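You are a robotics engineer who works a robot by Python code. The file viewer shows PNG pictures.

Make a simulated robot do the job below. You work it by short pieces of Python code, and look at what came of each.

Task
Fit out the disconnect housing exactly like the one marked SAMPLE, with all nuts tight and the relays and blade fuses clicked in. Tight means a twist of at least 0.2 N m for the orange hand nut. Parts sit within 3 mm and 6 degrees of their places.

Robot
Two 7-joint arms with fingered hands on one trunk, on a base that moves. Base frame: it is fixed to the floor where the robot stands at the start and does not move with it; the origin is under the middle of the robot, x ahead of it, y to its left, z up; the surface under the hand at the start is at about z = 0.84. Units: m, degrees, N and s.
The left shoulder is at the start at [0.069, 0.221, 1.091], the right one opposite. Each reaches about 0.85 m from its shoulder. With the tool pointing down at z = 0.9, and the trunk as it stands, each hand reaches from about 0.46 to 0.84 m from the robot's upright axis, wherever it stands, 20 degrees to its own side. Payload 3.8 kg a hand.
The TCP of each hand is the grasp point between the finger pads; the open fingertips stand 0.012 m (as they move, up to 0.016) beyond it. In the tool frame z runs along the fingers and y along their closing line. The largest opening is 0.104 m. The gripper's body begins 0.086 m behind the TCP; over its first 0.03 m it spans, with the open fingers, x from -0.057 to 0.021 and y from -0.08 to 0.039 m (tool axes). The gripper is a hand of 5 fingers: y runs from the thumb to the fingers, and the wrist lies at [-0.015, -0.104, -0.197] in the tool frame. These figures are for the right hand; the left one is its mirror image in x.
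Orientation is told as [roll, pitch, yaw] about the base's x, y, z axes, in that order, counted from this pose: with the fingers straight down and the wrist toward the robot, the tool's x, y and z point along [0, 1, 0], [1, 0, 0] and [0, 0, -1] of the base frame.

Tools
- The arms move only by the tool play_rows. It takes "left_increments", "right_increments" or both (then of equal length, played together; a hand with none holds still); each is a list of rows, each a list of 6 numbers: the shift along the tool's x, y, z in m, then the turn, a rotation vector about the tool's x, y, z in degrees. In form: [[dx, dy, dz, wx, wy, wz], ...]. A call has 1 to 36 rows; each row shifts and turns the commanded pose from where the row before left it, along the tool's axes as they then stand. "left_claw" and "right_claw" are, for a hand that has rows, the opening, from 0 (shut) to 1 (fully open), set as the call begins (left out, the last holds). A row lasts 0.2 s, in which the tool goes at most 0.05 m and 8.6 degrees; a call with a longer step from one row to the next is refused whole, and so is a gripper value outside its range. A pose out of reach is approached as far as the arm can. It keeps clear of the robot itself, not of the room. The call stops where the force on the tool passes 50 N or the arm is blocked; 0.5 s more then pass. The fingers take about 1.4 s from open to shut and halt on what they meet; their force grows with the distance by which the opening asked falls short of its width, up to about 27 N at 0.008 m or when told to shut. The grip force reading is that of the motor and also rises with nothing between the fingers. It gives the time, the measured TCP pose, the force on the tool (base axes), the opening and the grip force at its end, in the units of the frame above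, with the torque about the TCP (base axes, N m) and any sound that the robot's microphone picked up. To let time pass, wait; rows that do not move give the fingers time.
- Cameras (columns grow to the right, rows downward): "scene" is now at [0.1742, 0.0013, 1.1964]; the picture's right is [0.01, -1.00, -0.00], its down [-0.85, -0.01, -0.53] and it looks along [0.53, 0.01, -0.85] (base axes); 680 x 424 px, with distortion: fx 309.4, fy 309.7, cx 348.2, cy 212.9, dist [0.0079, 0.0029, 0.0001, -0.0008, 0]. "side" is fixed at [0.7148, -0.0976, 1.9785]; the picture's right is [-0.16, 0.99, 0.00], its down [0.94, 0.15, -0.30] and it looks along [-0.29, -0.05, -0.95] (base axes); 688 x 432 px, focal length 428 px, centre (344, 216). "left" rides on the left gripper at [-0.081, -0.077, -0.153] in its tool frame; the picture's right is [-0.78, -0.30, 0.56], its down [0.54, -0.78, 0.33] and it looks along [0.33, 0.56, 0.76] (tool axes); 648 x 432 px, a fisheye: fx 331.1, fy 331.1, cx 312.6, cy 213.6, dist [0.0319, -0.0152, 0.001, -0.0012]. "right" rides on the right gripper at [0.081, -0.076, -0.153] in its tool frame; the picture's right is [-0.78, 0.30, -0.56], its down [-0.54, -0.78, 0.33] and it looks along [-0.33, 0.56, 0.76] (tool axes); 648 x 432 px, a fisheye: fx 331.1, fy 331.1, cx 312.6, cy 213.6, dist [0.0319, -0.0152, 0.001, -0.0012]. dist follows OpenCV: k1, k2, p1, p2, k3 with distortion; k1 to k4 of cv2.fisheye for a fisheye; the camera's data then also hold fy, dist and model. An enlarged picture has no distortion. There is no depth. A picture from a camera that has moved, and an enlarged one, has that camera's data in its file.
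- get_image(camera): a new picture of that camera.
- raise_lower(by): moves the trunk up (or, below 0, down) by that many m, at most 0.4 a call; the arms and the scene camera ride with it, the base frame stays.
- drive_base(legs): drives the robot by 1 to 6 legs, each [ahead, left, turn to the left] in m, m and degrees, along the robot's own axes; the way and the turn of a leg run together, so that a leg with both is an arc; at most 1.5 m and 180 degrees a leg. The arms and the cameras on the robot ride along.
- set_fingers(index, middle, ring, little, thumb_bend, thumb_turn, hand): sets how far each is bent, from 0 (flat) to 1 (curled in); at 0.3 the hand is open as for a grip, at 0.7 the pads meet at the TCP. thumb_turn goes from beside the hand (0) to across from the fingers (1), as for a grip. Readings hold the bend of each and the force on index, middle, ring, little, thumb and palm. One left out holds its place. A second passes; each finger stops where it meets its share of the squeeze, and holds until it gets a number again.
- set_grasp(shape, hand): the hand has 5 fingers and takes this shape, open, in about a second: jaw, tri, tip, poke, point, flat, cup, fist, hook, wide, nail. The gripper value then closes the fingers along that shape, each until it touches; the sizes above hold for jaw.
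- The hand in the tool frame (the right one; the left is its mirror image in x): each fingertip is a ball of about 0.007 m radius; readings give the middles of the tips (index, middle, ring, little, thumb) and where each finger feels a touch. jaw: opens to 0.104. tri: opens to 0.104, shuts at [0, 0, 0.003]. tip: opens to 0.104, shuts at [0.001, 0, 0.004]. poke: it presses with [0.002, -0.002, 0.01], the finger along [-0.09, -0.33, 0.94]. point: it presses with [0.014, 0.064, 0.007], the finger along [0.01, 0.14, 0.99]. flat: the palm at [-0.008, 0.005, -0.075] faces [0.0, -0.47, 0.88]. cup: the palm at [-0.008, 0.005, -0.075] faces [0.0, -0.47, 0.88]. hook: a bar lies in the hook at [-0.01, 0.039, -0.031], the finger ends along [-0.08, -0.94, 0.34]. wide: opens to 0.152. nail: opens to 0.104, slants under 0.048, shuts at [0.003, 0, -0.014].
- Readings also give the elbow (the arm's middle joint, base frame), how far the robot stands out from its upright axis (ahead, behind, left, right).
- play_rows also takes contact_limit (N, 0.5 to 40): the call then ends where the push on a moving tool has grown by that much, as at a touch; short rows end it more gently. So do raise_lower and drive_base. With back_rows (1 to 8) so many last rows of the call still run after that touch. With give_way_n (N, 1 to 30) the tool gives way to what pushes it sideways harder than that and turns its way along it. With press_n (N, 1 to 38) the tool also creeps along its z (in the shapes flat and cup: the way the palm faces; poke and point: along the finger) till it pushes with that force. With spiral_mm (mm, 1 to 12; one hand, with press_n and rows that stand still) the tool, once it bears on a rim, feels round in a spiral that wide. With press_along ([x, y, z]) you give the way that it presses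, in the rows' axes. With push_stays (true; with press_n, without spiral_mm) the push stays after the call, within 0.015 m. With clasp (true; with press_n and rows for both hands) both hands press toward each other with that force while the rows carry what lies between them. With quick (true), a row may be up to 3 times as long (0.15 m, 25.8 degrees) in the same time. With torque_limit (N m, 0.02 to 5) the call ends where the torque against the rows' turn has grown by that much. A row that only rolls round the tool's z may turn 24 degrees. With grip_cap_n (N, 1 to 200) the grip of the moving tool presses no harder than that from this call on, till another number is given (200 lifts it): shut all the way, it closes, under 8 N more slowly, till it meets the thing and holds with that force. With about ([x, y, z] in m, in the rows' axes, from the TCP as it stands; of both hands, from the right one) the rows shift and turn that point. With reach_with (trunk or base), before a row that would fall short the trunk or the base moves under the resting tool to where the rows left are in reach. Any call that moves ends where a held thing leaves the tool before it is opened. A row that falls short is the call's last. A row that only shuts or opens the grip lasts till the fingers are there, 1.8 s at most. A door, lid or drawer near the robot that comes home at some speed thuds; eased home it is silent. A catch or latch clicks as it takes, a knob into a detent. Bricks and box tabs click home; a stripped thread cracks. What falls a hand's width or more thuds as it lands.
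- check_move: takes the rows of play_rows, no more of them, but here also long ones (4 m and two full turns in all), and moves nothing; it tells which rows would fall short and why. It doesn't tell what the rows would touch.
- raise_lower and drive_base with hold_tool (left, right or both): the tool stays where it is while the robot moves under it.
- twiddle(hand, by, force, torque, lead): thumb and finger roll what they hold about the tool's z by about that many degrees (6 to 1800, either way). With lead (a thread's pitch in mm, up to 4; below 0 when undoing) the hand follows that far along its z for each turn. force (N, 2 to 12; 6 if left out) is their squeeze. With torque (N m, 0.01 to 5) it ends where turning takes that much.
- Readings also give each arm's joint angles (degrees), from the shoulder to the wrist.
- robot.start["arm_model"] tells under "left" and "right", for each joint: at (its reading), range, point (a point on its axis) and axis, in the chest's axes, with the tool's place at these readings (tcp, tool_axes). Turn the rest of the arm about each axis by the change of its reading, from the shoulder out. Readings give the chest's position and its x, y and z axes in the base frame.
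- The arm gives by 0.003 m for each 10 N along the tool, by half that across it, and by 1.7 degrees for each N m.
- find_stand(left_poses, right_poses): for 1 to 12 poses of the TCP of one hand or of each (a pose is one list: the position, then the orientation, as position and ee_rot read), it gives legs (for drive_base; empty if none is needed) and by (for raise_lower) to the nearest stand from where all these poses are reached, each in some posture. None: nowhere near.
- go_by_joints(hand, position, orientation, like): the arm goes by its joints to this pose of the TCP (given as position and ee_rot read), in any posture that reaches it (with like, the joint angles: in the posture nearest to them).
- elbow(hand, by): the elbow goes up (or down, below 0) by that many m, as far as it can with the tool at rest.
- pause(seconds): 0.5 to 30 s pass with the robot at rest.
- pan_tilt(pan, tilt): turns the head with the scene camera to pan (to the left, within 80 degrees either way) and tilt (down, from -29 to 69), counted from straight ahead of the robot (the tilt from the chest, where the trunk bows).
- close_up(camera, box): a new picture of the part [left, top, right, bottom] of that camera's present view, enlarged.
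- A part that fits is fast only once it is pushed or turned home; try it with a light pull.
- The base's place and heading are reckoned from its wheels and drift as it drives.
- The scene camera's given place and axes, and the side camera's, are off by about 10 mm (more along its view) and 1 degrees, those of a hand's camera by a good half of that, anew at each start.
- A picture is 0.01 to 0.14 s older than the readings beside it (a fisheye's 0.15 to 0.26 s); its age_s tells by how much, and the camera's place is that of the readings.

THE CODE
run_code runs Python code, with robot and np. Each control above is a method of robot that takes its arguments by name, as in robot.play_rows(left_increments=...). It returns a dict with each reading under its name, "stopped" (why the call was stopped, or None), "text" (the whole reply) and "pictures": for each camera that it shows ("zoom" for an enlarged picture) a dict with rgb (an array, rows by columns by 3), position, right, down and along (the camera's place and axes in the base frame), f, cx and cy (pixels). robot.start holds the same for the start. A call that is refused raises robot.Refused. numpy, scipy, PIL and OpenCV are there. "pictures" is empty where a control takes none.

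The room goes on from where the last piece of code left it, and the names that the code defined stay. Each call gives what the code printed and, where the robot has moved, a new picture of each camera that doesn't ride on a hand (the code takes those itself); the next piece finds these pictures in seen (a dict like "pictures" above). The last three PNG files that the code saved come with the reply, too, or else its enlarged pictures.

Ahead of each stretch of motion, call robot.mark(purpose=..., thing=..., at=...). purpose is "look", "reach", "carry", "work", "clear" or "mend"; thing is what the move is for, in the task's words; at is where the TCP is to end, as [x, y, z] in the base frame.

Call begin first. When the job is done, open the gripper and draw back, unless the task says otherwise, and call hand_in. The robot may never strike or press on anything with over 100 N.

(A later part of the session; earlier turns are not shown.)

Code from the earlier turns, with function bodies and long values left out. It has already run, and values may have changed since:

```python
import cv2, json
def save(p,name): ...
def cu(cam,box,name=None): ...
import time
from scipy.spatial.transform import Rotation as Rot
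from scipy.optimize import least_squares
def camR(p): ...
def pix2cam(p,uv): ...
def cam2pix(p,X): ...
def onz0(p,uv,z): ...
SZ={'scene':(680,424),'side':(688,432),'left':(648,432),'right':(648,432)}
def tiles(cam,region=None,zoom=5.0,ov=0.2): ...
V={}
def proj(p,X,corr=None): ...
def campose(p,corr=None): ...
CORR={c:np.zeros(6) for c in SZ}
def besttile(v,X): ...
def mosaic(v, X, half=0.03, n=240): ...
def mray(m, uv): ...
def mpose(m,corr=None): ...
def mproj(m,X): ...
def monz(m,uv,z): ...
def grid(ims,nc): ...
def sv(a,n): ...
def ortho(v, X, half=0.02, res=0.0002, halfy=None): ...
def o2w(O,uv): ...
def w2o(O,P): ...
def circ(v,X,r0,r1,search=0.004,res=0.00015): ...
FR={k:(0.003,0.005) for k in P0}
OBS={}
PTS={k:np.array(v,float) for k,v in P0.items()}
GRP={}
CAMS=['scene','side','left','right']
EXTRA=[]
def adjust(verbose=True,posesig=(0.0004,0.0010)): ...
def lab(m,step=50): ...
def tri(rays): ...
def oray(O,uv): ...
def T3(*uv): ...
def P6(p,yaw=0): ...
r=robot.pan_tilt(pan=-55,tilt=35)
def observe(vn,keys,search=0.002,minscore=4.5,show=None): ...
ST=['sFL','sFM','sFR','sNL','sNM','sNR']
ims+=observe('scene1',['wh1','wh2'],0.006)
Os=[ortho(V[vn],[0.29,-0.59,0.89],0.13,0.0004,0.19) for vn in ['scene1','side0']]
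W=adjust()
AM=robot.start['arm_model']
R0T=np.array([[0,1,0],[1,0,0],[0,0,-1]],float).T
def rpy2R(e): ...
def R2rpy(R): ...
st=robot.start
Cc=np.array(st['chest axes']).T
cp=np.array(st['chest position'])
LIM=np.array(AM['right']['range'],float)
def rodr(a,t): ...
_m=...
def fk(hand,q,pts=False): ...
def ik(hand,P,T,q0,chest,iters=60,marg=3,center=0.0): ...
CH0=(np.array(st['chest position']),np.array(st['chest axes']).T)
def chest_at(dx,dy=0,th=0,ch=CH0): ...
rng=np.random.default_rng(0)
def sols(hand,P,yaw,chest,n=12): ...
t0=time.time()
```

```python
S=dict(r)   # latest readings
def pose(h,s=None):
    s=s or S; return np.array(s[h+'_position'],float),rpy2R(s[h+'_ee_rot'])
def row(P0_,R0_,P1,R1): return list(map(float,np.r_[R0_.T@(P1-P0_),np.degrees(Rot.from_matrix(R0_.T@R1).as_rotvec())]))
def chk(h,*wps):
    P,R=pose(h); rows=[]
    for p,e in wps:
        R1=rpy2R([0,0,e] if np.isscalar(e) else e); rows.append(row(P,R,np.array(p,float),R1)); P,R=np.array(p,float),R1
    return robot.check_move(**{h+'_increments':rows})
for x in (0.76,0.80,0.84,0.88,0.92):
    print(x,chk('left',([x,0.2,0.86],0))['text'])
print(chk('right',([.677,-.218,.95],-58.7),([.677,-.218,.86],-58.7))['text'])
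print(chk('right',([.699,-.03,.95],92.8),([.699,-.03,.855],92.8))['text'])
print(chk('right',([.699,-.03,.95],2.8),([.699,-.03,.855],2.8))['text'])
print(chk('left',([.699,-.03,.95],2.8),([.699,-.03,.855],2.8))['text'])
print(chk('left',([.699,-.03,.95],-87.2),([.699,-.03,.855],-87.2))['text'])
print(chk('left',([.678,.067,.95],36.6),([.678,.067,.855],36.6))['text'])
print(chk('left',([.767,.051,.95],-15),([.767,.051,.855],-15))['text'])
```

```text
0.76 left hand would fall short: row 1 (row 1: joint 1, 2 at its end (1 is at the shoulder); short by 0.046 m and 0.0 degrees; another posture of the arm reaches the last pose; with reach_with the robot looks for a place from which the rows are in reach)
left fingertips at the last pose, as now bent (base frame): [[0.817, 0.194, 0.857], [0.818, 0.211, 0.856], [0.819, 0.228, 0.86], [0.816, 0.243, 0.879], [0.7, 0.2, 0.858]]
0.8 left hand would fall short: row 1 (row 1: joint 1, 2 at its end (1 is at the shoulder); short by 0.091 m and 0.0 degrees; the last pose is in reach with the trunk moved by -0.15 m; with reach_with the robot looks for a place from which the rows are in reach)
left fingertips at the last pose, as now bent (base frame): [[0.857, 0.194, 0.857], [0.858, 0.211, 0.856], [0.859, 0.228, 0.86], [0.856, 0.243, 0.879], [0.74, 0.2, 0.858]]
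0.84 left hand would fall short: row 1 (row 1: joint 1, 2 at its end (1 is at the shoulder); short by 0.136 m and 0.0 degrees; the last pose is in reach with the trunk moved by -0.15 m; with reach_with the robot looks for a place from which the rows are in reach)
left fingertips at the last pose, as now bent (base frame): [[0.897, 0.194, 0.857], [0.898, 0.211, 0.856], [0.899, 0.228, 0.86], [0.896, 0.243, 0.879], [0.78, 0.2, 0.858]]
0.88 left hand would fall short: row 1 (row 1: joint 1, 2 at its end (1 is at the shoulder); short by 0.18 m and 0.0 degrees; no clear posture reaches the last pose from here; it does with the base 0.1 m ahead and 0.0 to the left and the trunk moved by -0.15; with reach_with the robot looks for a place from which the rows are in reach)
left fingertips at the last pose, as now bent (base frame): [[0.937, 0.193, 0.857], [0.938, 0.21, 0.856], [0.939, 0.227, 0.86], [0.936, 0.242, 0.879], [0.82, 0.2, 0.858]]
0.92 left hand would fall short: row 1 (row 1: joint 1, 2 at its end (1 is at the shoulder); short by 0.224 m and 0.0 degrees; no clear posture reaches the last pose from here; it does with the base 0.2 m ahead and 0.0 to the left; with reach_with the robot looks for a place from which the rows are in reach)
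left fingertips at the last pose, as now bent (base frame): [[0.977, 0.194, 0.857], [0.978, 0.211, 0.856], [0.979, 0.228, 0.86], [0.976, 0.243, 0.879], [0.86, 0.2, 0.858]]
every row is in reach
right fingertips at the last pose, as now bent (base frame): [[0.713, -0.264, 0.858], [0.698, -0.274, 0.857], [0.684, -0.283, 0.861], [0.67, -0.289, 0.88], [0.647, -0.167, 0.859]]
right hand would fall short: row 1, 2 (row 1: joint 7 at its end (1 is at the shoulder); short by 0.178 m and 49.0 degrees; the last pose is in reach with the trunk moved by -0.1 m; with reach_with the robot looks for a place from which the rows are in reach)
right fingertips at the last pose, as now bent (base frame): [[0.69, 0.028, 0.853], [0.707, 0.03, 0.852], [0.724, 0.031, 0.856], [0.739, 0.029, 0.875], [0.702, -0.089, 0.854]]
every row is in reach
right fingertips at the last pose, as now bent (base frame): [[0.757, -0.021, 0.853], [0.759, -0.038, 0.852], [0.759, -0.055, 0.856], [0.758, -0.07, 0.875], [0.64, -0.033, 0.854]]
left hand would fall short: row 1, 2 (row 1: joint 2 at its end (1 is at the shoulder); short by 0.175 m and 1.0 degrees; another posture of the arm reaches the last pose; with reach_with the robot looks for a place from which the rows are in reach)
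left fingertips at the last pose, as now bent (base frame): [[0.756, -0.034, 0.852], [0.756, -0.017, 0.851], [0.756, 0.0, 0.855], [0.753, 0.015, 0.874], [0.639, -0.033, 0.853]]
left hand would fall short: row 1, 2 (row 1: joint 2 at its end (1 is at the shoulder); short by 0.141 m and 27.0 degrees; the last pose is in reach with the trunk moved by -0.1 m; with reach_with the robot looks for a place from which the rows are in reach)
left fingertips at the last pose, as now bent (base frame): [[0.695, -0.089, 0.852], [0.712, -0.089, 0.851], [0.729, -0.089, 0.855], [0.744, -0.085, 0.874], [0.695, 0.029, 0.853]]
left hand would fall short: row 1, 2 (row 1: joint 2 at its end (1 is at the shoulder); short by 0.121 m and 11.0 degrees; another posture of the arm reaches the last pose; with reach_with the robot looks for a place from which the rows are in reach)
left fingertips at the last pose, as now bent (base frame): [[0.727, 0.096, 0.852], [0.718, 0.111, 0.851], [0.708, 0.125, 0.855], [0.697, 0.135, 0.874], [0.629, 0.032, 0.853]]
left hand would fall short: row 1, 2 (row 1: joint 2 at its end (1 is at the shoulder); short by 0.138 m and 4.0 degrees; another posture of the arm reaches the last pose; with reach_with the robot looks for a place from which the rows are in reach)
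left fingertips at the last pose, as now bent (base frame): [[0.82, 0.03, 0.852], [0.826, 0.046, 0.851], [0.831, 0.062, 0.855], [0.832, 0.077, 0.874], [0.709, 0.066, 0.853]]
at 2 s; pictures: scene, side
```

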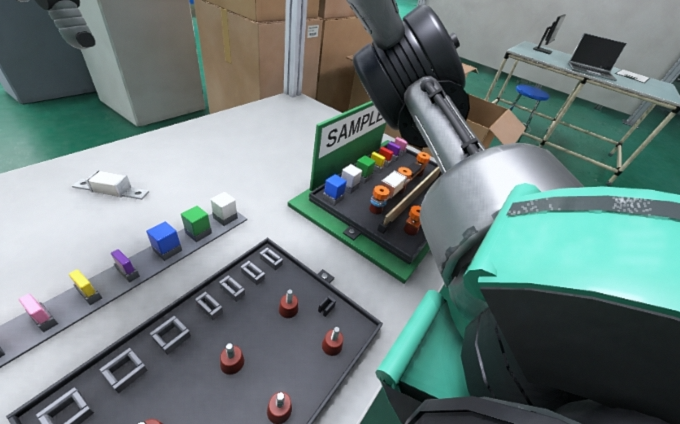

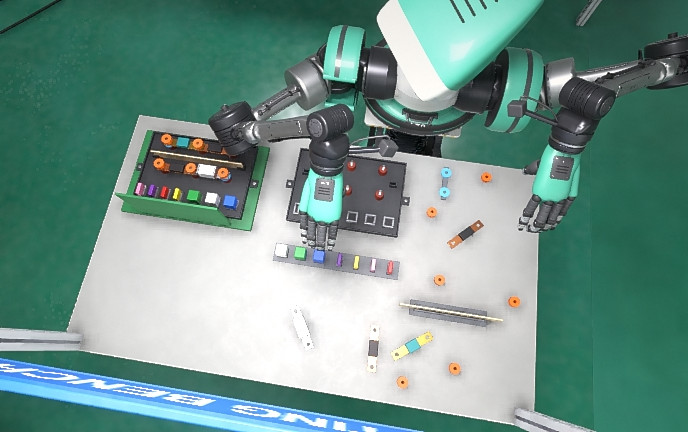

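```python
QN=np.array([65,30,-50,95,55,-65,0.])
def best(hand,P,e,chest,zel=1.0,q0=None):
    T=rpy2R([0,0,e] if np.isscalar(e) else e); cp,Cc=chest; Pc=Cc.T@(np.array(P,float)-cp); Tc=Cc.T@T
    def f(q):
        p,R,o,a=fk(hand,q,True); el=Cc@o[3]+cp
        m=np.minimum(q-LIM[:,0],LIM[:,1]-q)
        return np.r_[(Pc-p)*3000,Rot.from_matrix(Tc@R.T).as_rotvec()*1000,(q-QN)/150,np.maximum(0,25-m)/8,max(0,zel-el[2])*60,max(0,q[1]-60)/10,max(0,q[5]+20)/10]
    s=least_squares(f,np.clip(QN if q0 is None else q0,LIM[:,0]+1,LIM[:,1]-1),bounds=(LIM[:,0],LIM[:,1]),max_nfev=150)
    q=s.x; err=np.linalg.norm(s.fun[:6]); m=np.minimum(q-LIM[:,0],LIM[:,1]-q)
    return q,(m.min() if err<3 else -err),Cc@fk(hand,q,True)[2][3]+cp
ops=[('w1',[.192,.11,.85],(-90,90)),('w2',[.252,.11,.85],(-90,90)),('cA',[.362,.18,.85],(44,44)),('nutA',[.19,.224,.85],(-45,45)),('nutC',[.5,.118,.85],(-10,25)),('nutD',[.528,.315,.85],(5,35)),('div',[.581,.15,.87],(0,0)),
('NL',[.217,-.07,.89],(0,0)),('NR',[.217,-.25,.89],(0,0)),('FL',[.292,-.07,.89],(0,0)),('FR',[.292,-.25,.89],(0,0)),('sA',[.366,-.034,.87],(0,0)),('f4',[.366,-.289,.87],(0,90)),('red',[.49,-.015,.87],(0,90)),('relW',[.49,-.304,.87],(0,0))]
for bx,by in [(-0.15,0),(-0.2,0),(-0.25,0)]:
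    ch=chest_at(bx,by); print('base',bx,by)
    for n,P,ys in ops:
        s=''
        for h,y in zip(('left','right'),ys):
            q,m,el=best(h,P,y,ch); s+=' | %s %6.0f %s el %s'%(h[0],m,q.round(0).astype(int),el.round(2)) if m>0 else ' | %s ---'%h[0]+' '*55
        print('%5s'%n,s)
```

```text
base -0.15 0
   w1  | l      9 [ 50  66 -45 135  93 -68 -32] el [0.02 0.48 1.  ] | r     25 [ 81  25 -80 119  74 -63   0] el [ 0.18 -0.32  1.  ]
   w2  | l     21 [ 63  60 -55 123  96 -69 -37] el [0.06 0.46 1.  ] | r     37 [ 81  23 -77 107  80 -63 -11] el [ 0.18 -0.31  1.  ]
   cA  | l     24 [ 117   44 -114  117   61  -91  119] el [0.14 0.41 1.14] | r     27 [ 82   4 -76  86  49 -69  35] el [ 0.2  -0.21  1.  ]
 nutA  | l ---                                                        | r     21 [ 85  -2 -87 107  42 -80  63] el [ 0.2  -0.18  1.01]
 nutC  | l     45 [ 78  35 -64  88  47 -70  39] el [0.16 0.37 1.  ] | r     24 [ 89   1 -77  59  52 -63  35] el [ 0.21 -0.2   1.03]
 nutD  | l     47 [ 72  48 -52  79  50 -68  30] el [0.11 0.42 1.  ] | r ---                                                       
  div  | l     43 [ 79  21 -51  62  38 -72  30] el [0.19 0.3  1.  ] | r ---                                                       
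   NL  | l     19 [ 118   11 -101  125   65  -90  116] el [0.2  0.25 1.17] | r ---                                                       
   NR  | l      1 [111 -22 -95  85  64 -93 108] el [0.18 0.09 1.13] | r ---                                                       
   FL  | l     25 [108  16 -95 115  57 -90 100] el [0.21 0.27 1.12] | r     10 [ 96  46 -86 134  51 -91  86] el [ 0.14 -0.41  1.07]
   FR  | l      3 [103 -20 -92  74  55 -91  94] el [0.18 0.09 1.1 ] | r      5 [ 23  70  -8 139  51 -83  49] el [-0.03 -0.49  0.99]
   sA  | l     25 [ 91  22 -83 106  44 -90  82] el [0.2  0.3  1.04] | r     25 [ 84  34 -76 115  42 -90  75] el [ 0.17 -0.36  1.02]
   f4  | l ---                                                        | r     25 [ 64  59 -42  86 105 -90 -69] el [ 0.06 -0.46  1.01]
  red  | l     31 [ 81  13 -66  79  34 -84  56] el [0.2  0.26 1.  ] | r     29 [ 82   7 -45  45  79 -86 -63] el [ 0.2  -0.24  1.01]
 relW  | l ---                                                        | r     44 [ 67  54 -47  91  53 -71  28] el [ 0.09 -0.44  1.  ]
base -0.2 0
   w1  | l     19 [ 61  61 -53 125  96 -69 -36] el [0.   0.47 1.  ] | r     35 [ 81  24 -77 109  79 -63  -9] el [ 0.13 -0.31  1.  ]
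   w2  | l     33 [ 69  54 -58 111  98 -71 -42] el [0.04 0.45 1.  ] | r     43 [ 81  20 -74  96  84 -65 -20] el [ 0.14 -0.29  1.  ]
   cA  | l     24 [ 109   41 -106  106   58  -91  111] el [0.11 0.39 1.11] | r     24 [ 86   1 -77  73  54 -64  27] el [ 0.15 -0.2   1.02]
 nutA  | l      5 [ 87  95 -85 139  84 -46   0] el [-0.12  0.52  1.09] | r     22 [ 86  -1 -86 100  45 -75  56] el [ 0.15 -0.19  1.01]
 nutC  | l     47 [ 79  26 -61  72  47 -68  30] el [0.13 0.33 1.  ] | r     13 [ 96 -10 -87  32  71 -52  22] el [ 0.15 -0.14  1.07]
 nutD  | l     49 [ 76  36 -48  61  46 -66  21] el [0.1  0.38 1.  ] | r ---                                                       
  div  | l     31 [ 89   9 -54  33  42 -62  21] el [0.16 0.24 1.04] | r ---                                                       
   NL  | l     25 [111  15 -98 118  60 -90 106] el [0.16 0.27 1.14] | r      6 [101  47 -90 138  52 -91  91] el [ 0.09 -0.41  1.09]
   NR  | l      3 [106 -20 -93  78  58 -92  99] el [0.13 0.09 1.11] | r ---                                                       
   FL  | l     25 [101  16 -89 106  52 -90  90] el [0.16 0.27 1.08] | r     20 [ 88  43 -77 124  47 -90  76] el [ 0.1  -0.4   1.04]
   FR  | l      2 [100 -21 -89  64  51 -88  86] el [0.13 0.09 1.09] | r     15 [ 43  67 -27 129  51 -82  47] el [-0.04 -0.48  1.  ]
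   sA  | l     25 [ 83  17 -73  95  37 -90  69] el [0.14 0.28 1.01] | r     26 [ 80  29 -69 104  39 -89  65] el [ 0.12 -0.34  1.  ]
   f4  | l ---                                                        | r     25 [ 77  52 -54  70 106 -90 -75] el [ 0.06 -0.43  1.02]
  red  | l     27 [ 81   4 -57  62  29 -79  46] el [0.15 0.22 1.  ] | r ---                                                       
 relW  | l ---                                                        | r     46 [ 73  44 -48  76  51 -69  21] el [ 0.08 -0.41  1.  ]
base -0.25 0
   w1  | l     31 [ 68  56 -58 113  97 -71 -41] el [-0.02  0.45  1.  ] | r     44 [ 81  21 -75  98  83 -65 -18] el [ 0.09 -0.3   1.  ]
   w2  | l     41 [ 73  48 -60  98  99 -74 -47] el [0.01 0.42 1.  ] | r     38 [ 82  15 -71  83  86 -67 -29] el [ 0.09 -0.27  1.  ]
   cA  | l     24 [102  36 -97  93  53 -91 102] el [0.07 0.37 1.09] | r     19 [ 94  -4 -86  56  70 -54  19] el [ 0.11 -0.17  1.06]
 nutA  | l     15 [ 20  70 -10 129  77 -64  -5] el [-0.14  0.5   0.99] | r     23 [ 88   0 -85  92  49 -70  50] el [ 0.1  -0.19  1.02]
 nutC  | l     37 [ 81  14 -52  50  43 -64  17] el [0.1  0.27 1.01] | r ---                                                       
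 nutD  | l     29 [ 87  22 -49  31  48 -58   9] el [0.09 0.31 1.04] | r ---                                                       
  div  | l ---                                                        | r ---                                                       
   NL  | l     25 [104  16 -93 110  55 -90  95] el [0.11 0.27 1.1 ] | r     15 [ 92  45 -81 129  49 -90  81] el [ 0.04 -0.41  1.06]
   NR  | l      3 [101 -20 -90  69  52 -90  90] el [0.08 0.09 1.09] | r     10 [ 34  69 -19 134  51 -82  48] el [-0.11 -0.49  1.  ]
   FL  | l     25 [ 93  13 -81  95  45 -90  78] el [0.11 0.26 1.05] | r     25 [ 81  38 -68 113  43 -90  66] el [ 0.05 -0.38  1.01]
   FR  | l ---                                                        | r     26 [ 57  62 -40 118  51 -80  44] el [-0.06 -0.47  1.  ]
   sA  | l     29 [ 81  12 -68  83  34 -86  61] el [0.1  0.26 1.  ] | r     31 [ 80  24 -67  92  38 -84  59] el [ 0.08 -0.32  1.  ]
   f4  | l ---                                                        | r     24 [ 89  42 -67  49 110 -91 -83] el [ 0.05 -0.39  1.05]
  red  | l     20 [ 98  -3 -85  35  58 -61  44] el [0.11 0.18 1.07] | r ---                                                       
 relW  | l ---                                                        | r     48 [ 79  33 -46  56  48 -67  12] el [ 0.06 -0.36  1.01]
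at 2 s; pictures: none, as the robot has not moved
```

```python
cu('side',[300,40,560,203],'a.png')
cu('left',[500,330,648,432],'b.png')
cu('side',[100,0,688,200],'c.png')
sd=robot.start['pictures']['side']
print(onz0(sd,[[143,116],[543,167],[535,427],[68,345]],0.838))
```

```text
[[ 0.1476 -0.8017  0.838 ]
 [ 0.1244  0.3903  0.838 ]
 [ 0.8167  0.3865  0.838 ]
 [ 0.8148 -0.7942  0.838 ]]
at 2 s; pictures: a.png, b.png, c.png
```

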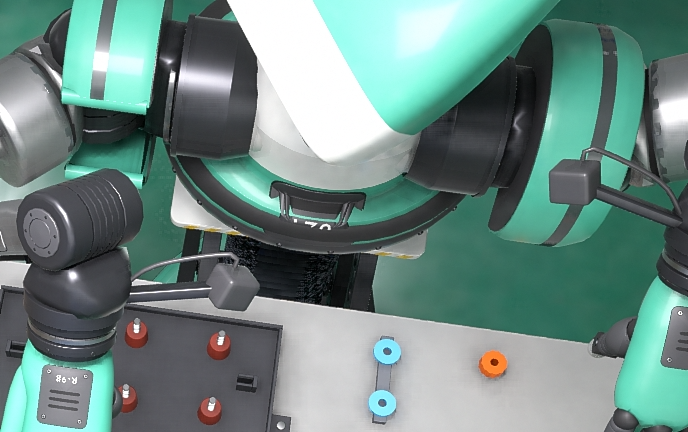

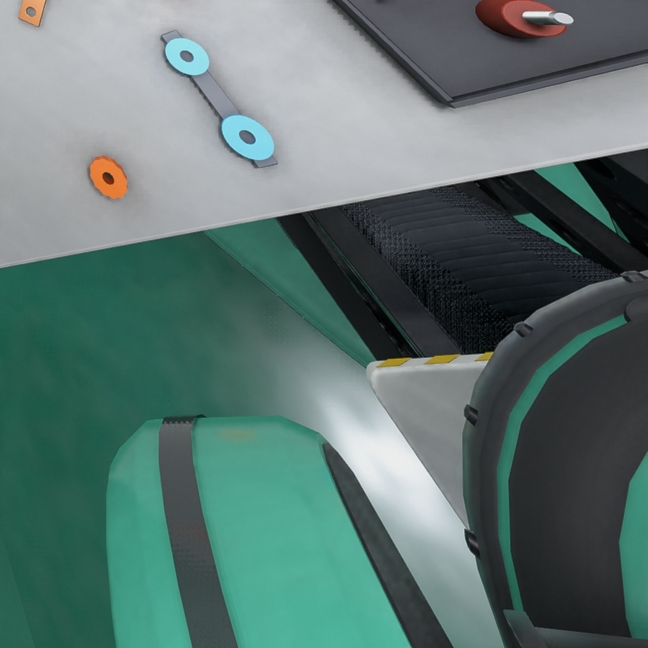

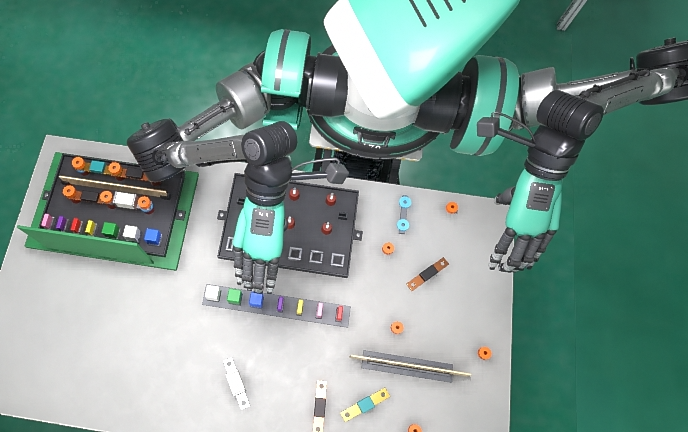

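```python
STANDS={0:np.zeros(3)}; CUR=[0]
def Rz(a): return np.array([[np.cos(a),-np.sin(a),0],[np.sin(a),np.cos(a),0],[0,0,1]])
def tomap(R,o,s): return Rz(s[2])@R, Rz(s[2])@o+np.array([s[0],s[1],0])
def vpose(v,corr=None,stand=None,W=None):
    c=(CORR[v['cam']] if corr is None else corr)+(v.get('W',np.zeros(6)) if W is None else W)
    if 'nom' not in v: v['nom']=campose(v['full'])
    R,o=v['nom']; o=o+R@c[:3]; R=R@Rot.from_rotvec(c[3:]).as_matrix()
    if v['cam']!='side': R,o=tomap(R,o,STANDS[v.get('stand',0)] if stand is None else stand)
    return R,o
def vproj(v,X,t=None):
    R,o=vpose(v); return cam2pix(t or v['full'],(np.asarray(X,float).reshape(-1,3)-o)@R)
def ortho(v,X,half=0.02,res=0.0002,halfy=None):
    X=np.asarray(X,float); hy=half if halfy is None else halfy
    nh=int(round(2*half/res)); nw=int(round(2*hy/res))
    uu,vv=np.meshgrid(np.arange(nw),np.arange(nh))
    P=np.stack([X[0]-(vv-nh/2)*res,X[1]-(uu-nw/2)*res,np.full(uu.shape,X[2])],-1).reshape(-1,3)
    R,o=vpose(v); D=(P-o)@R
    img=np.zeros((nh*nw,3)); cand=[]; cs=D[[0,nw-1,-nw,-1,len(D)//2+nw//2]]
    for t in v['tiles']+[v['full']]:
        H,W=t['rgb'].shape[:2]; uc=cam2pix(t,cs)
        if t is not v['full'] and (cs[:,2]>0).all() and ((uc[:,0]<0).all() or (uc[:,0]>W).all() or (uc[:,1]<0).all() or (uc[:,1]>H).all()): continue
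        u=cam2pix(t,D)
        m=np.minimum(np.minimum(u[:,0]-1,W-2-u[:,0]),np.minimum(u[:,1]-1,H-2-u[:,1])); m[D[:,2]<=0]=-1
        if (m>0).any(): cand.append((-1 if t is v['full'] else (m>0).mean()+1e-7*t['f'],t,u,m))
    cand.sort(key=lambda c:-c[0]); done=np.zeros(nh*nw,bool)
    for _,t,u,m in cand:
        s=(m>0)&~done
        if not s.any(): continue
        w=cv2.remap(t['rgb'],u[:,0].reshape(nh,nw).astype(np.float32),u[:,1].reshape(nh,nw).astype(np.float32),cv2.INTER_CUBIC).reshape(-1,3)
        img[s]=w[s]; done|=s
    return dict(rgb=img.reshape(nh,nw,3).astype(np.uint8),X=X,res=res,nw=nw,nh=nh,R=R,o=o,ok=done.reshape(nh,nw))
def shot(name,cam,pts=(),half=0.025):
    full=robot.get_image(camera=cam)['pictures'][cam]
    v=dict(cam=cam,tiles=[],full=full,stand=CUR[0],S=dict(S)); V[name]=v; more(v,pts,half); return v
def more(v,pts,half=0.025):
    cam=v['cam']; W,H=SZ[cam]; R,o=vpose(v)
    for X in pts:
        X=np.asarray(PTS[X] if isinstance(X,str) else X,float); d=(X-o)@R
        if d[2]<0.02: continue
        u=cam2pix(v['full'],d)[0]
        if not(0<u[0]<W and 0<u[1]<H): continue
        k=max(half/np.linalg.norm(d)*v['full']['f']*(1 if cam in('left','right') else np.linalg.norm(d)/d[2]),30)
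        box=[int(max(0,u[0]-k)),int(max(0,u[1]-k)),int(min(W,u[0]+k)),int(min(H,u[1]+k))]
        try: v['tiles'].append(cu(cam,box))
        except robot.Refused as e: print('cu refused',e)
def adjust(verbose=True,posesig=(0.0003,0.0012),views=None):
    obs=[(k,o) for k,o in OBS.items() if views is None or k[0] in views]
    names=[k for k in PTS if any(o[0][1]==k for o in obs)]
    views=sorted({o[0][0] for o in obs}); groups=sorted({GRP[k] for k in names if k in GRP})
    sts=sorted({V[vn].get('stand',0) for vn in views}-{0})
    iv=np.array([views.index(o[0][0]) for o in obs]); ip=np.array([names.index(o[0][1]) for o in obs]); rays=np.array([o[1]['ray'] for o in obs]); sg=np.array([o[1].get('sig',0.00012) for o in obs])
    ig=[(i,groups.index(GRP[k])) for i,k in enumerate(names) if k in GRP]; Pp=np.array([PTS[k] for k in names])
    nv,npn=len(views),len(names)
    def unpack(x):
        C=dict(zip(CAMS,x[:24].reshape(4,6))); i=24; W=x[i:i+6*nv].reshape(nv,6); i+=6*nv; P=x[i:i+3*npn].reshape(npn,3); i+=3*npn
        G=x[i:i+len(groups)]; i+=len(groups); T=dict(zip(sts,x[i:].reshape(-1,3))); T[0]=np.zeros(3)
        return C,W,P,G,T
    def res(x,detail=False):
        C,W,P,G,T=unpack(x); r=[]
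        for c in CAMS: r.append(C[c]/((0.007,0.007,0.010,0.012,0.012,0.012) if c in('scene','side') else (0.004,0.004,0.005,0.007,0.007,0.007)))
        r.append((W/([posesig[0]]*3+[posesig[1]]*3)).ravel())
        ps=[vpose(V[vn],C[V[vn]['cam']],T[V[vn].get('stand',0)],W[j]) for j,vn in enumerate(views)]
        Rs=np.array([p[0] for p in ps])[iv]; os_=np.array([p[1] for p in ps])[iv]
        d=np.einsum('ni,nij->nj',P[ip]-os_,Rs); e=d-rays*(d*rays).sum(1,keepdims=True)
        if detail: return {o[0]:float(v) for o,v in zip(obs,np.linalg.norm(e,axis=1))}
        r.append((e/sg[:,None]).ravel()); r.append([(P[i,2]-G[g])/0.0001 for i,g in ig]); r.append(((P-Pp)/0.2).ravel())
        for s_ in sts: r.append(T[s_]/0.05)
        for f in EXTRA: r.append(f(dict(zip(names,P)),C,dict(zip(groups,G))))
        return np.concatenate(r)
    x0=np.concatenate([CORR[c] for c in CAMS]+[V[vn].get('W',np.zeros(6)) for vn in views]+[Pp.ravel()]+[[np.mean([PTS[k][2] for k in names if GRP.get(k)==g]) for g in groups]]+[STANDS[s_] for s_ in sts])
    s=least_squares(res,x0,loss='soft_l1',f_scale=2.5,x_scale=0.001,max_nfev=40)
    C,W,P,G,T=unpack(s.x); det=res(s.x,True)
    for c in CAMS: CORR[c]=C[c].copy()
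    for j,vn in enumerate(views): V[vn]['W']=W[j].copy()
    for k,p in zip(names,P): PTS[k]=p.copy()
    for s_ in sts: STANDS[s_]=T[s_].copy()
    Cs,_,Ps,_,_=unpack(np.sqrt(np.diag(np.linalg.pinv(s.jac.T@s.jac))))
    if verbose:
        for c in CAMS: print(c,(C[c][:3]*1000).round(1),np.degrees(C[c][3:]).round(2),'+-',(Cs[c][:3]*1000).round(1))
        print({g:round(float(v),4) for g,v in zip(groups,G)},'stands',{k:(round(v[0]*1000,1),round(v[1]*1000,1),round(np.degrees(v[2]),2)) for k,v in T.items() if k})
        print('rms mm %.3f'%(1000*np.sqrt(np.mean(np.square(list(det.values()))))),'worst',[(k,round(v*1000,2)) for k,v in sorted(det.items(),key=lambda a:-a[1])[:4]],'sig',(Ps[0]*1000).round(1))
        print('view resid',{vn:(round(float(np.linalg.norm(w[:3]))*1000,2),round(float(np.degrees(np.linalg.norm(w[3:]))),2)) for vn,w in zip(views,W)})
EXTRA.append(lambda P,C,G:[(np.linalg.norm(P['sFL']-P['sFR'])-0.18)/0.0002])
# ---------- motion
def rd(r,show=None):
    global S
    S.update({k:v for k,v in r.items() if k not in('pictures',)})
    if r.get('stopped'): print('STOPPED:',r['stopped'])
    known=set(robot.start['text'].split('\n')); keys=[l.split(':')[0] for l in known]
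    for l in r['text'].split('\n'):
        if l.split(':')[0] not in keys: print('  >',l)
    for h in (show or []):
        print(h[0],'t',S['t'],S[h+'_position'],S[h+'_ee_rot'],'F',S[h+'_ft_force'],'w',S[h+'_width'],'ff',S[h+'_finger forces'],'q',np.round(S[h+'_joint angles']).astype(int),'el',np.round(S[h+'_elbow'],2))
    return r
def v6(h): return np.r_[S[h+'_position'],S[h+'_ee_rot']].astype(float)
def W6(p,e): return np.r_[np.asarray(p,float),([0,0,e] if np.isscalar(e) else e)]
def dense(pts,blend):
    out=[pts[0]]
    for i in range(1,len(pts)):
        if i<len(pts)-1:
            a,b,c=pts[i-1],pts[i],pts[i+1]; la=max(np.linalg.norm((b-a)[:3]),1e-6); lc=max(np.linalg.norm((c-b)[:3]),1e-6)
            p0=b+(a-b)*min(0.5,blend/la); p1=b+(c-b)*min(0.5,blend/lc)
            out+=list(np.linspace(out[-1],p0,30)[1:])
            out+=[(1-t)**2*p0+2*t*(1-t)*b+t*t*p1 for t in np.linspace(0,1,20)[1:]]
        else: out+=list(np.linspace(out[-1],pts[i],30)[1:])
    return np.array(out)
def profile(L,vmax,acc,N=None):
    n=N or 1
    while True:
        i=np.arange(n); v=np.minimum(vmax,acc*np.minimum(i+1,(n-i)*0.7))
        if N or v.sum()>=L: return np.r_[0,np.cumsum(v)/v.sum()*L]
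        n+=1
def path(h,wps,vmax=0.9,acc=0.3,blend=0.03,N=None,start=None):
    D=dense([v6(h) if start is None else start]+list(wps),blend); d=np.diff(D,axis=0)
    s=np.r_[0,np.cumsum(np.maximum(np.linalg.norm(d[:,:3],axis=1)/0.048,np.linalg.norm(d[:,3:],axis=1)/8.2)+1e-9)]
    t=profile(s[-1],vmax,acc,N); Q=np.stack([np.interp(t,s,D[:,k]) for k in range(6)],1)
    return [row(a[:3],rpy2R(a[3:]),b[:3],rpy2R(b[3:])) for a,b in zip(Q[:-1],Q[1:])]
def go(left=None,right=None,lc=None,rc=None,vmax=0.9,acc=0.3,blend=0.03,check=True,hold=0,dry=False,nmin=1,**kw):
    W={h:w for h,w in(('left',left),('right',right)) if w is not None}
    N=max(nmin,max(len(path(h,w,vmax,acc,blend)) for h,w in W.items()))
    a={h+'_increments':path(h,w,vmax,acc,blend,N)+[[0.]*6]*hold for h,w in W.items()}
    if check or dry:
        t=robot.check_move(**a)['text']
        if dry: print(N,'rows',t); return
        if 'short' in t: raise RuntimeError(t)
    if lc is not None: a['left_claw']=float(lc)
    if rc is not None: a['right_claw']=float(rc)
    return rd(robot.play_rows(**a,**kw),list(W))
def mk(purpose,thing,at): robot.mark(purpose=purpose,thing=thing,at=[round(float(x),4) for x in at[:3]])
def tips(h): return np.array(S[h+'_fingertips'])
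def mid(a,b): return (PTS[a]+PTS[b])/2
def ang(a,b): d=PTS[b]-PTS[a]; return np.degrees(np.arctan2(d[1],d[0]))
adjust()
print(mid('wh1','wh2'),ang('wh2','wh1'),mid('cB1','cB2'),ang('cB1','cB2'))
mk('reach','white fuse',mid('wh1','wh2')+[0,0,0.015])
rd(robot.pan_tilt(pan=-5,tilt=36))
rd(robot.set_grasp(shape='tri',hand='right'),['right']); print(tips('right'),S['right_bend'])
```

```text
scene [-1.2 -5.4 -6.1] [ 0.06 -0.46 -0.2 ] +- [0.7 2.2 1.9]
side [-2.4 -3.  -0.8] [-0.08 -0.06  0.24] +- [2.2 1.5 3. ]
left [-1.2  5.7  0.6] [ 0.54 -0.31  0.51] +- [2.2 1.6 1.6]
right [-5.4 -3.9  1.3] [-0.06  0.38 -0.36] +- [1.7 2.  1.9]
{'link': 0.8409, 'nut': 0.8552, 'scr': 0.8446, 'stud': 0.8891, 'w': 0.8491} stands {}
rms mm 0.057 worst [(('side0', 'cA1'), 0.12), (('right0', 'sNM'), 0.12), (('left0', 'cA2'), 0.11), (('side0', 'sNM'), 0.11)] sig [1.3 0.8 2.8]
view resid {'left0': (0.03, 0.02), 'right0': (0.03, 0.01), 'scene0': (0.05, 0.01), 'scene1': (0.06, 0.01), 'side0': (0.01, 0.0)}
[ 0.6766 -0.2184  0.8409] 31.329959717492045 [ 0.6988 -0.03    0.8409] 2.8314046112318922
r t 4.1 [0.4686, -0.1639, 1.1557] [0.0, 0.0, 0.0] F [-0.6, 0.0, 0.2] w 0.1022 ff [0.0, 0.0, 0.1, 0.0, 0.0, 0.0] q [ 108   44  -48  112 -105  115 -124] el [ 0.29 -0.41  1.13]
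[[ 0.0086  0.0584  0.0028]
 [-0.0087  0.0585  0.0039]
 [-0.0253 -0.0063 -0.0527]
 [-0.0372 -0.0088 -0.0567]
 [ 0.     -0.06    0.0019]] [0.31, 0.3, 0.94, 0.93, 0.3, 0.97]
at 4 s; pictures: scene, side
```

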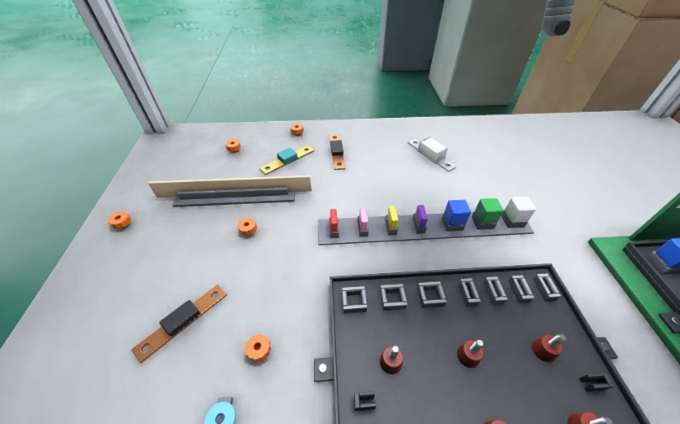

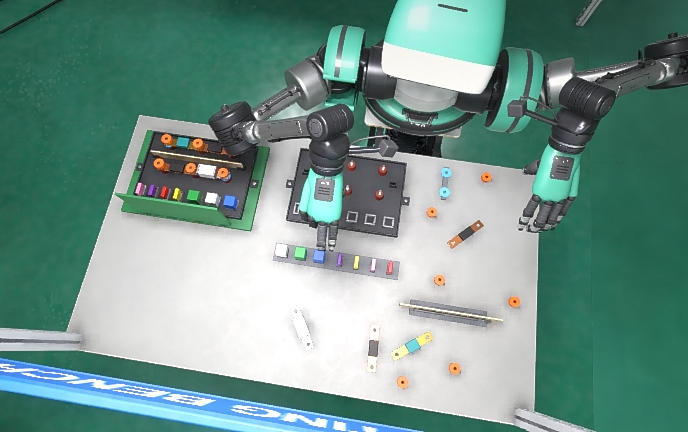

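```python
shot('scene2','scene',['nutB','nutC','nutD','nutE','nutF','cA1','cB1','t1','wh2','sFL','sFM','sFR','scL'],0.015)
observe('scene2',['nutB','nutC','nutD','nutE','nutF','cA1','cB1','t1','wh2','sFL','sFM','sFR','scL'],0.005,show='a.png')
adjust()
c=mid('wh1','wh2'); yw=ang('wh2','wh1')-90
mk('reach','white fuse',[c[0],c[1],0.857])
go(right=[W6([c[0]-0.02,c[1],0.97],yw+4),W6([c[0],c[1],0.905],yw)],rc=0.45,blend=0.05)
print(tips('right'))
v=shot('r1','right',['wh1','wh2','cB1','cB2','nutF','t1','t2','nutE','nutC'],0.02)
save(v['full'],'b.png')
```

```text
scene [-1.4 -6.2 -6.8] [ 0.05 -0.45 -0.19] +- [0.6 1.6 1.3]
side [-2.2 -3.1 -1.9] [-0.09 -0.06  0.24] +- [2.1 1.4 2.3]
left [-2.   5.3  0.2] [ 0.55 -0.31  0.52] +- [1.5 1.3 1.3]
right [-5.  -4.6  0.7] [-0.06  0.38 -0.36] +- [1.4 1.5 1.4]
{'link': 0.8418, 'nut': 0.8561, 'scr': 0.8455, 'stud': 0.89, 'w': 0.85} stands {}
rms mm 0.055 worst [(('side0', 'cA1'), 0.13), (('right0', 'sNM'), 0.12), (('left0', 'cA2'), 0.11), (('side0', 'sNM'), 0.11)] sig [1.1 0.7 2. ]
view resid {'left0': (0.03, 0.02), 'right0': (0.03, 0.01), 'scene0': (0.06, 0.01), 'scene1': (0.07, 0.01), 'scene2': (0.08, 0.0), 'side0': (0.01, 0.0)}
  > right joints allow a turn about the tool's z of: [40.0, -80.0]
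r t 7.1 [0.6763, -0.2176, 0.9066] [-0.2, 0.0, -58.6] F [0.4, 0.2, -0.5] w 0.0464 ff [0.0, 0.0, 0.1, 0.0, 0.0, 0.1] q [ 101   27  -86   68 -129   98  -84] el [ 0.35 -0.33  1.09]
[[ 0.0092  0.0296  0.0036]
 [-0.0092  0.0306  0.0041]
 [-0.0249 -0.0066 -0.055 ]
 [-0.0363 -0.0078 -0.0606]
 [ 0.0002 -0.0308  0.0031]]
at 7 s; pictures: scene, side, a.png, b.png
```

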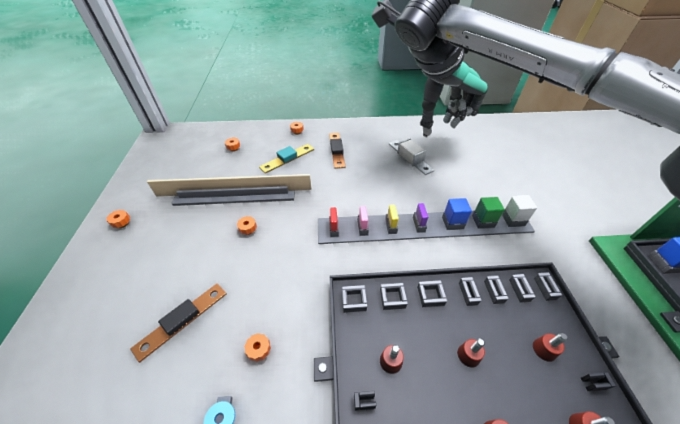

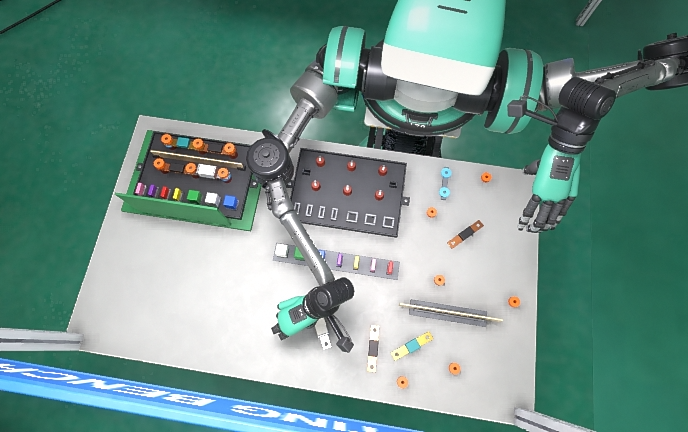

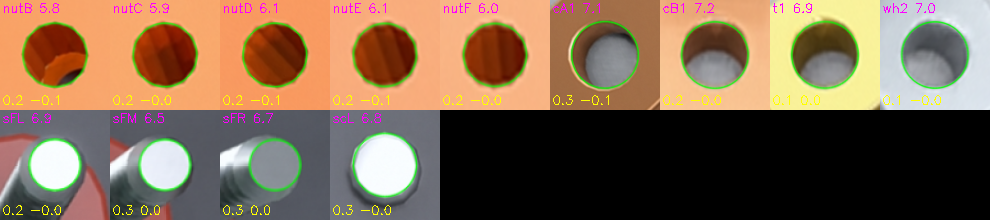

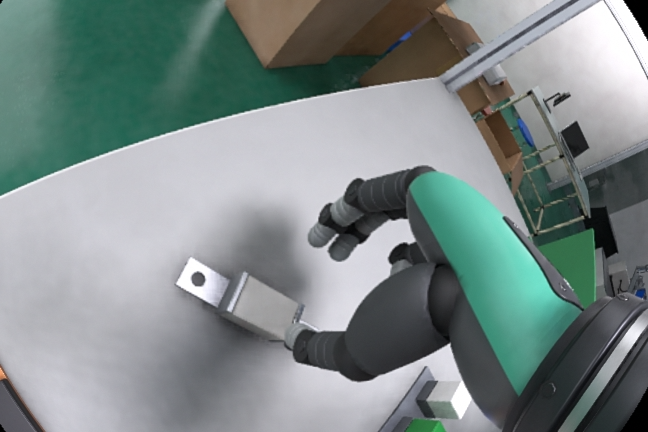

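```python
v=shot('scene3','scene',[[0.68,-0.18,0.84],'cB1','cB2','t1','t2','nutF','nutE','nutC','nutB','nutD','cA1','sFL','sFR'],0.02); more(v,[[0.68,-0.18,0.84]],0.08)
v=shot('side1','side',[[0.68,-0.18,0.84],'cB1','t1','nutF','nutE','nutC','nutB','nutD','cA1','sFL','sFR','w1','nutA'],0.1)
more(V['r1'],[[0.68,-0.18,0.84]],0.06); more(V['r1'],[[0.715,-0.155,0.84],[0.49,-0.3,0.88],[0.49,-0.25,0.88]],0.025)
Os=[ortho(V[vn],[0.68,-0.18,0.8418],0.08,0.0004) for vn in ['scene3','side1','r1']]
sv(grid([O['rgb'] for O in Os],3),'a.png')
ims=observe('side1',[k for k in PTS if k[:2]!='wh'],0.003,show='b.png')
```

```text
at 7 s; pictures: a.png, b.png
```

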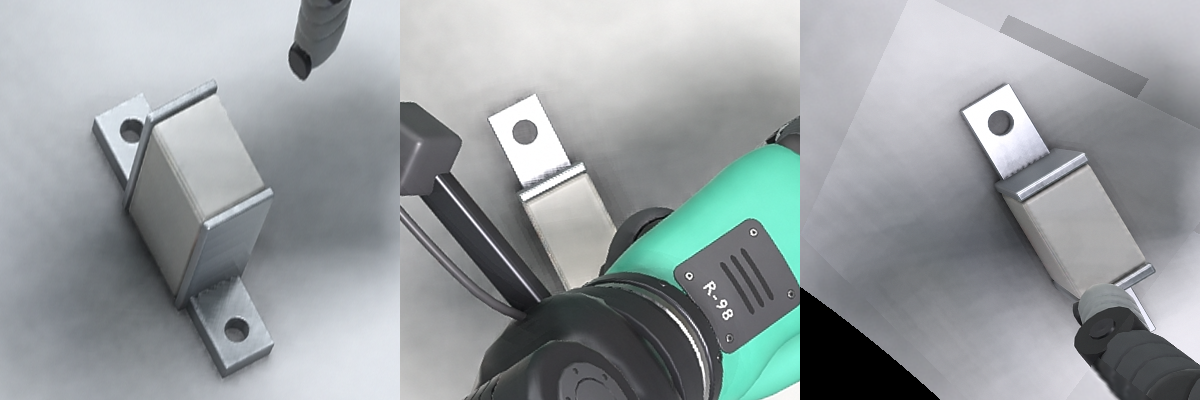

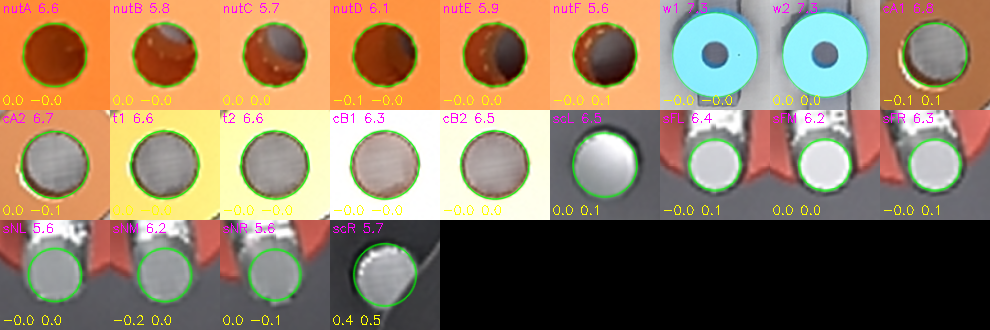

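```python
for k in list(OBS):
    if k[0]=='side1': OBS.pop(k)
v=shot('r1b','right',[[0.68,-0.18,0.84]],0.06); more(v,[[0.715,-0.155,0.84],[0.49,-0.3,0.88],[0.49,-0.25,0.88]],0.025)
print(v['full']['age_s'],V['r1']['full']['age_s'],v['full']['position'],V['r1']['full']['position'])
v=shot('scene3b','scene',[[0.68,-0.18,0.84]],0.07); v=shot('side1b','side',[[0.68,-0.18,0.84]],0.1)
Os=[ortho(V[vn],[0.68,-0.18,0.8418],0.08,0.0004) for vn in ['scene3b','side1b','r1b']]
O2=[ortho(V[vn],[0.49,-0.28,0.884],0.08,0.0004) for vn in ['scene0','side0','r1b']]
sv(grid([O['rgb'] for O in Os+O2],3),'a.png')
```

```text
0.185 0.185 [ 0.705  -0.1099  1.0604] [ 0.705  -0.1099  1.0604]
at 7 s; pictures: a.png
```

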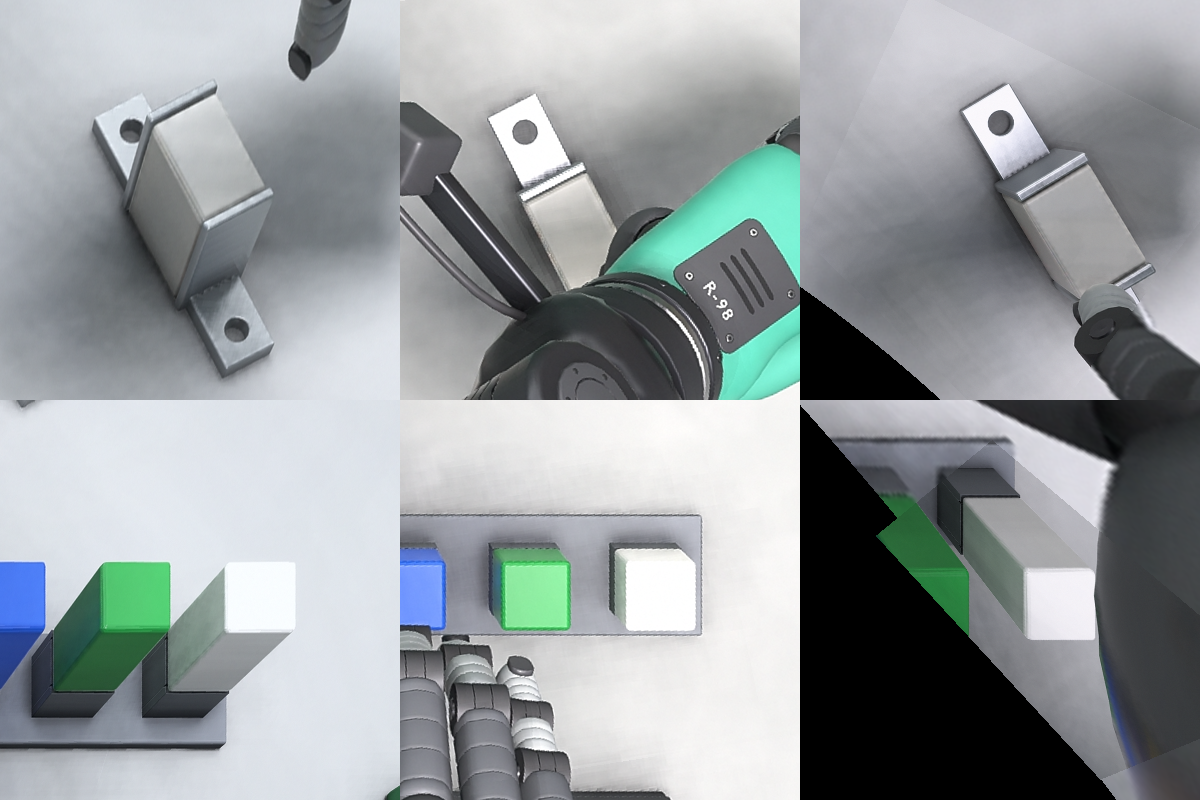

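```python
rd(robot.pause(seconds=0.5),['right'])
v=shot('r1','right',[[0.68,-0.17,0.84]],0.06); more(v,[[0.71,-0.145,0.84],[0.49,-0.3,0.88],[0.49,-0.25,0.88]],0.025)
v=shot('scene3','scene',[[0.68,-0.17,0.84]],0.07); v=shot('side1','side',[[0.68,-0.17,0.84]],0.1)
Os=[ortho(V[vn],[0.68,-0.18,0.8418],0.08,0.0004) for vn in ['scene3','side1','r1']]
O2=[ortho(V[vn],[0.49,-0.28,0.884],0.08,0.0004) for vn in ['scene0','side0','r1']]
sv(grid([O['rgb'] for O in Os+O2],3),'a.png')
for k in ['r1b','scene3b','side1b']: V.pop(k)
```

```text
> left_mean force: [-0.02, -0.13, -0.03]
  > right_mean force: [0.17, 0.28, -0.1]
r t 7.7 [0.6762, -0.2176, 0.9069] [-0.2, 0.0, -58.6] F [0.4, 0.2, -0.4] w 0.0464 ff [0.1, 0.0, 0.1, 0.1, 0.0, 0.0] q [ 101   27  -86   68 -129   98  -84] el [ 0.35 -0.33  1.09]
at 8 s; pictures: scene, side, a.png
```

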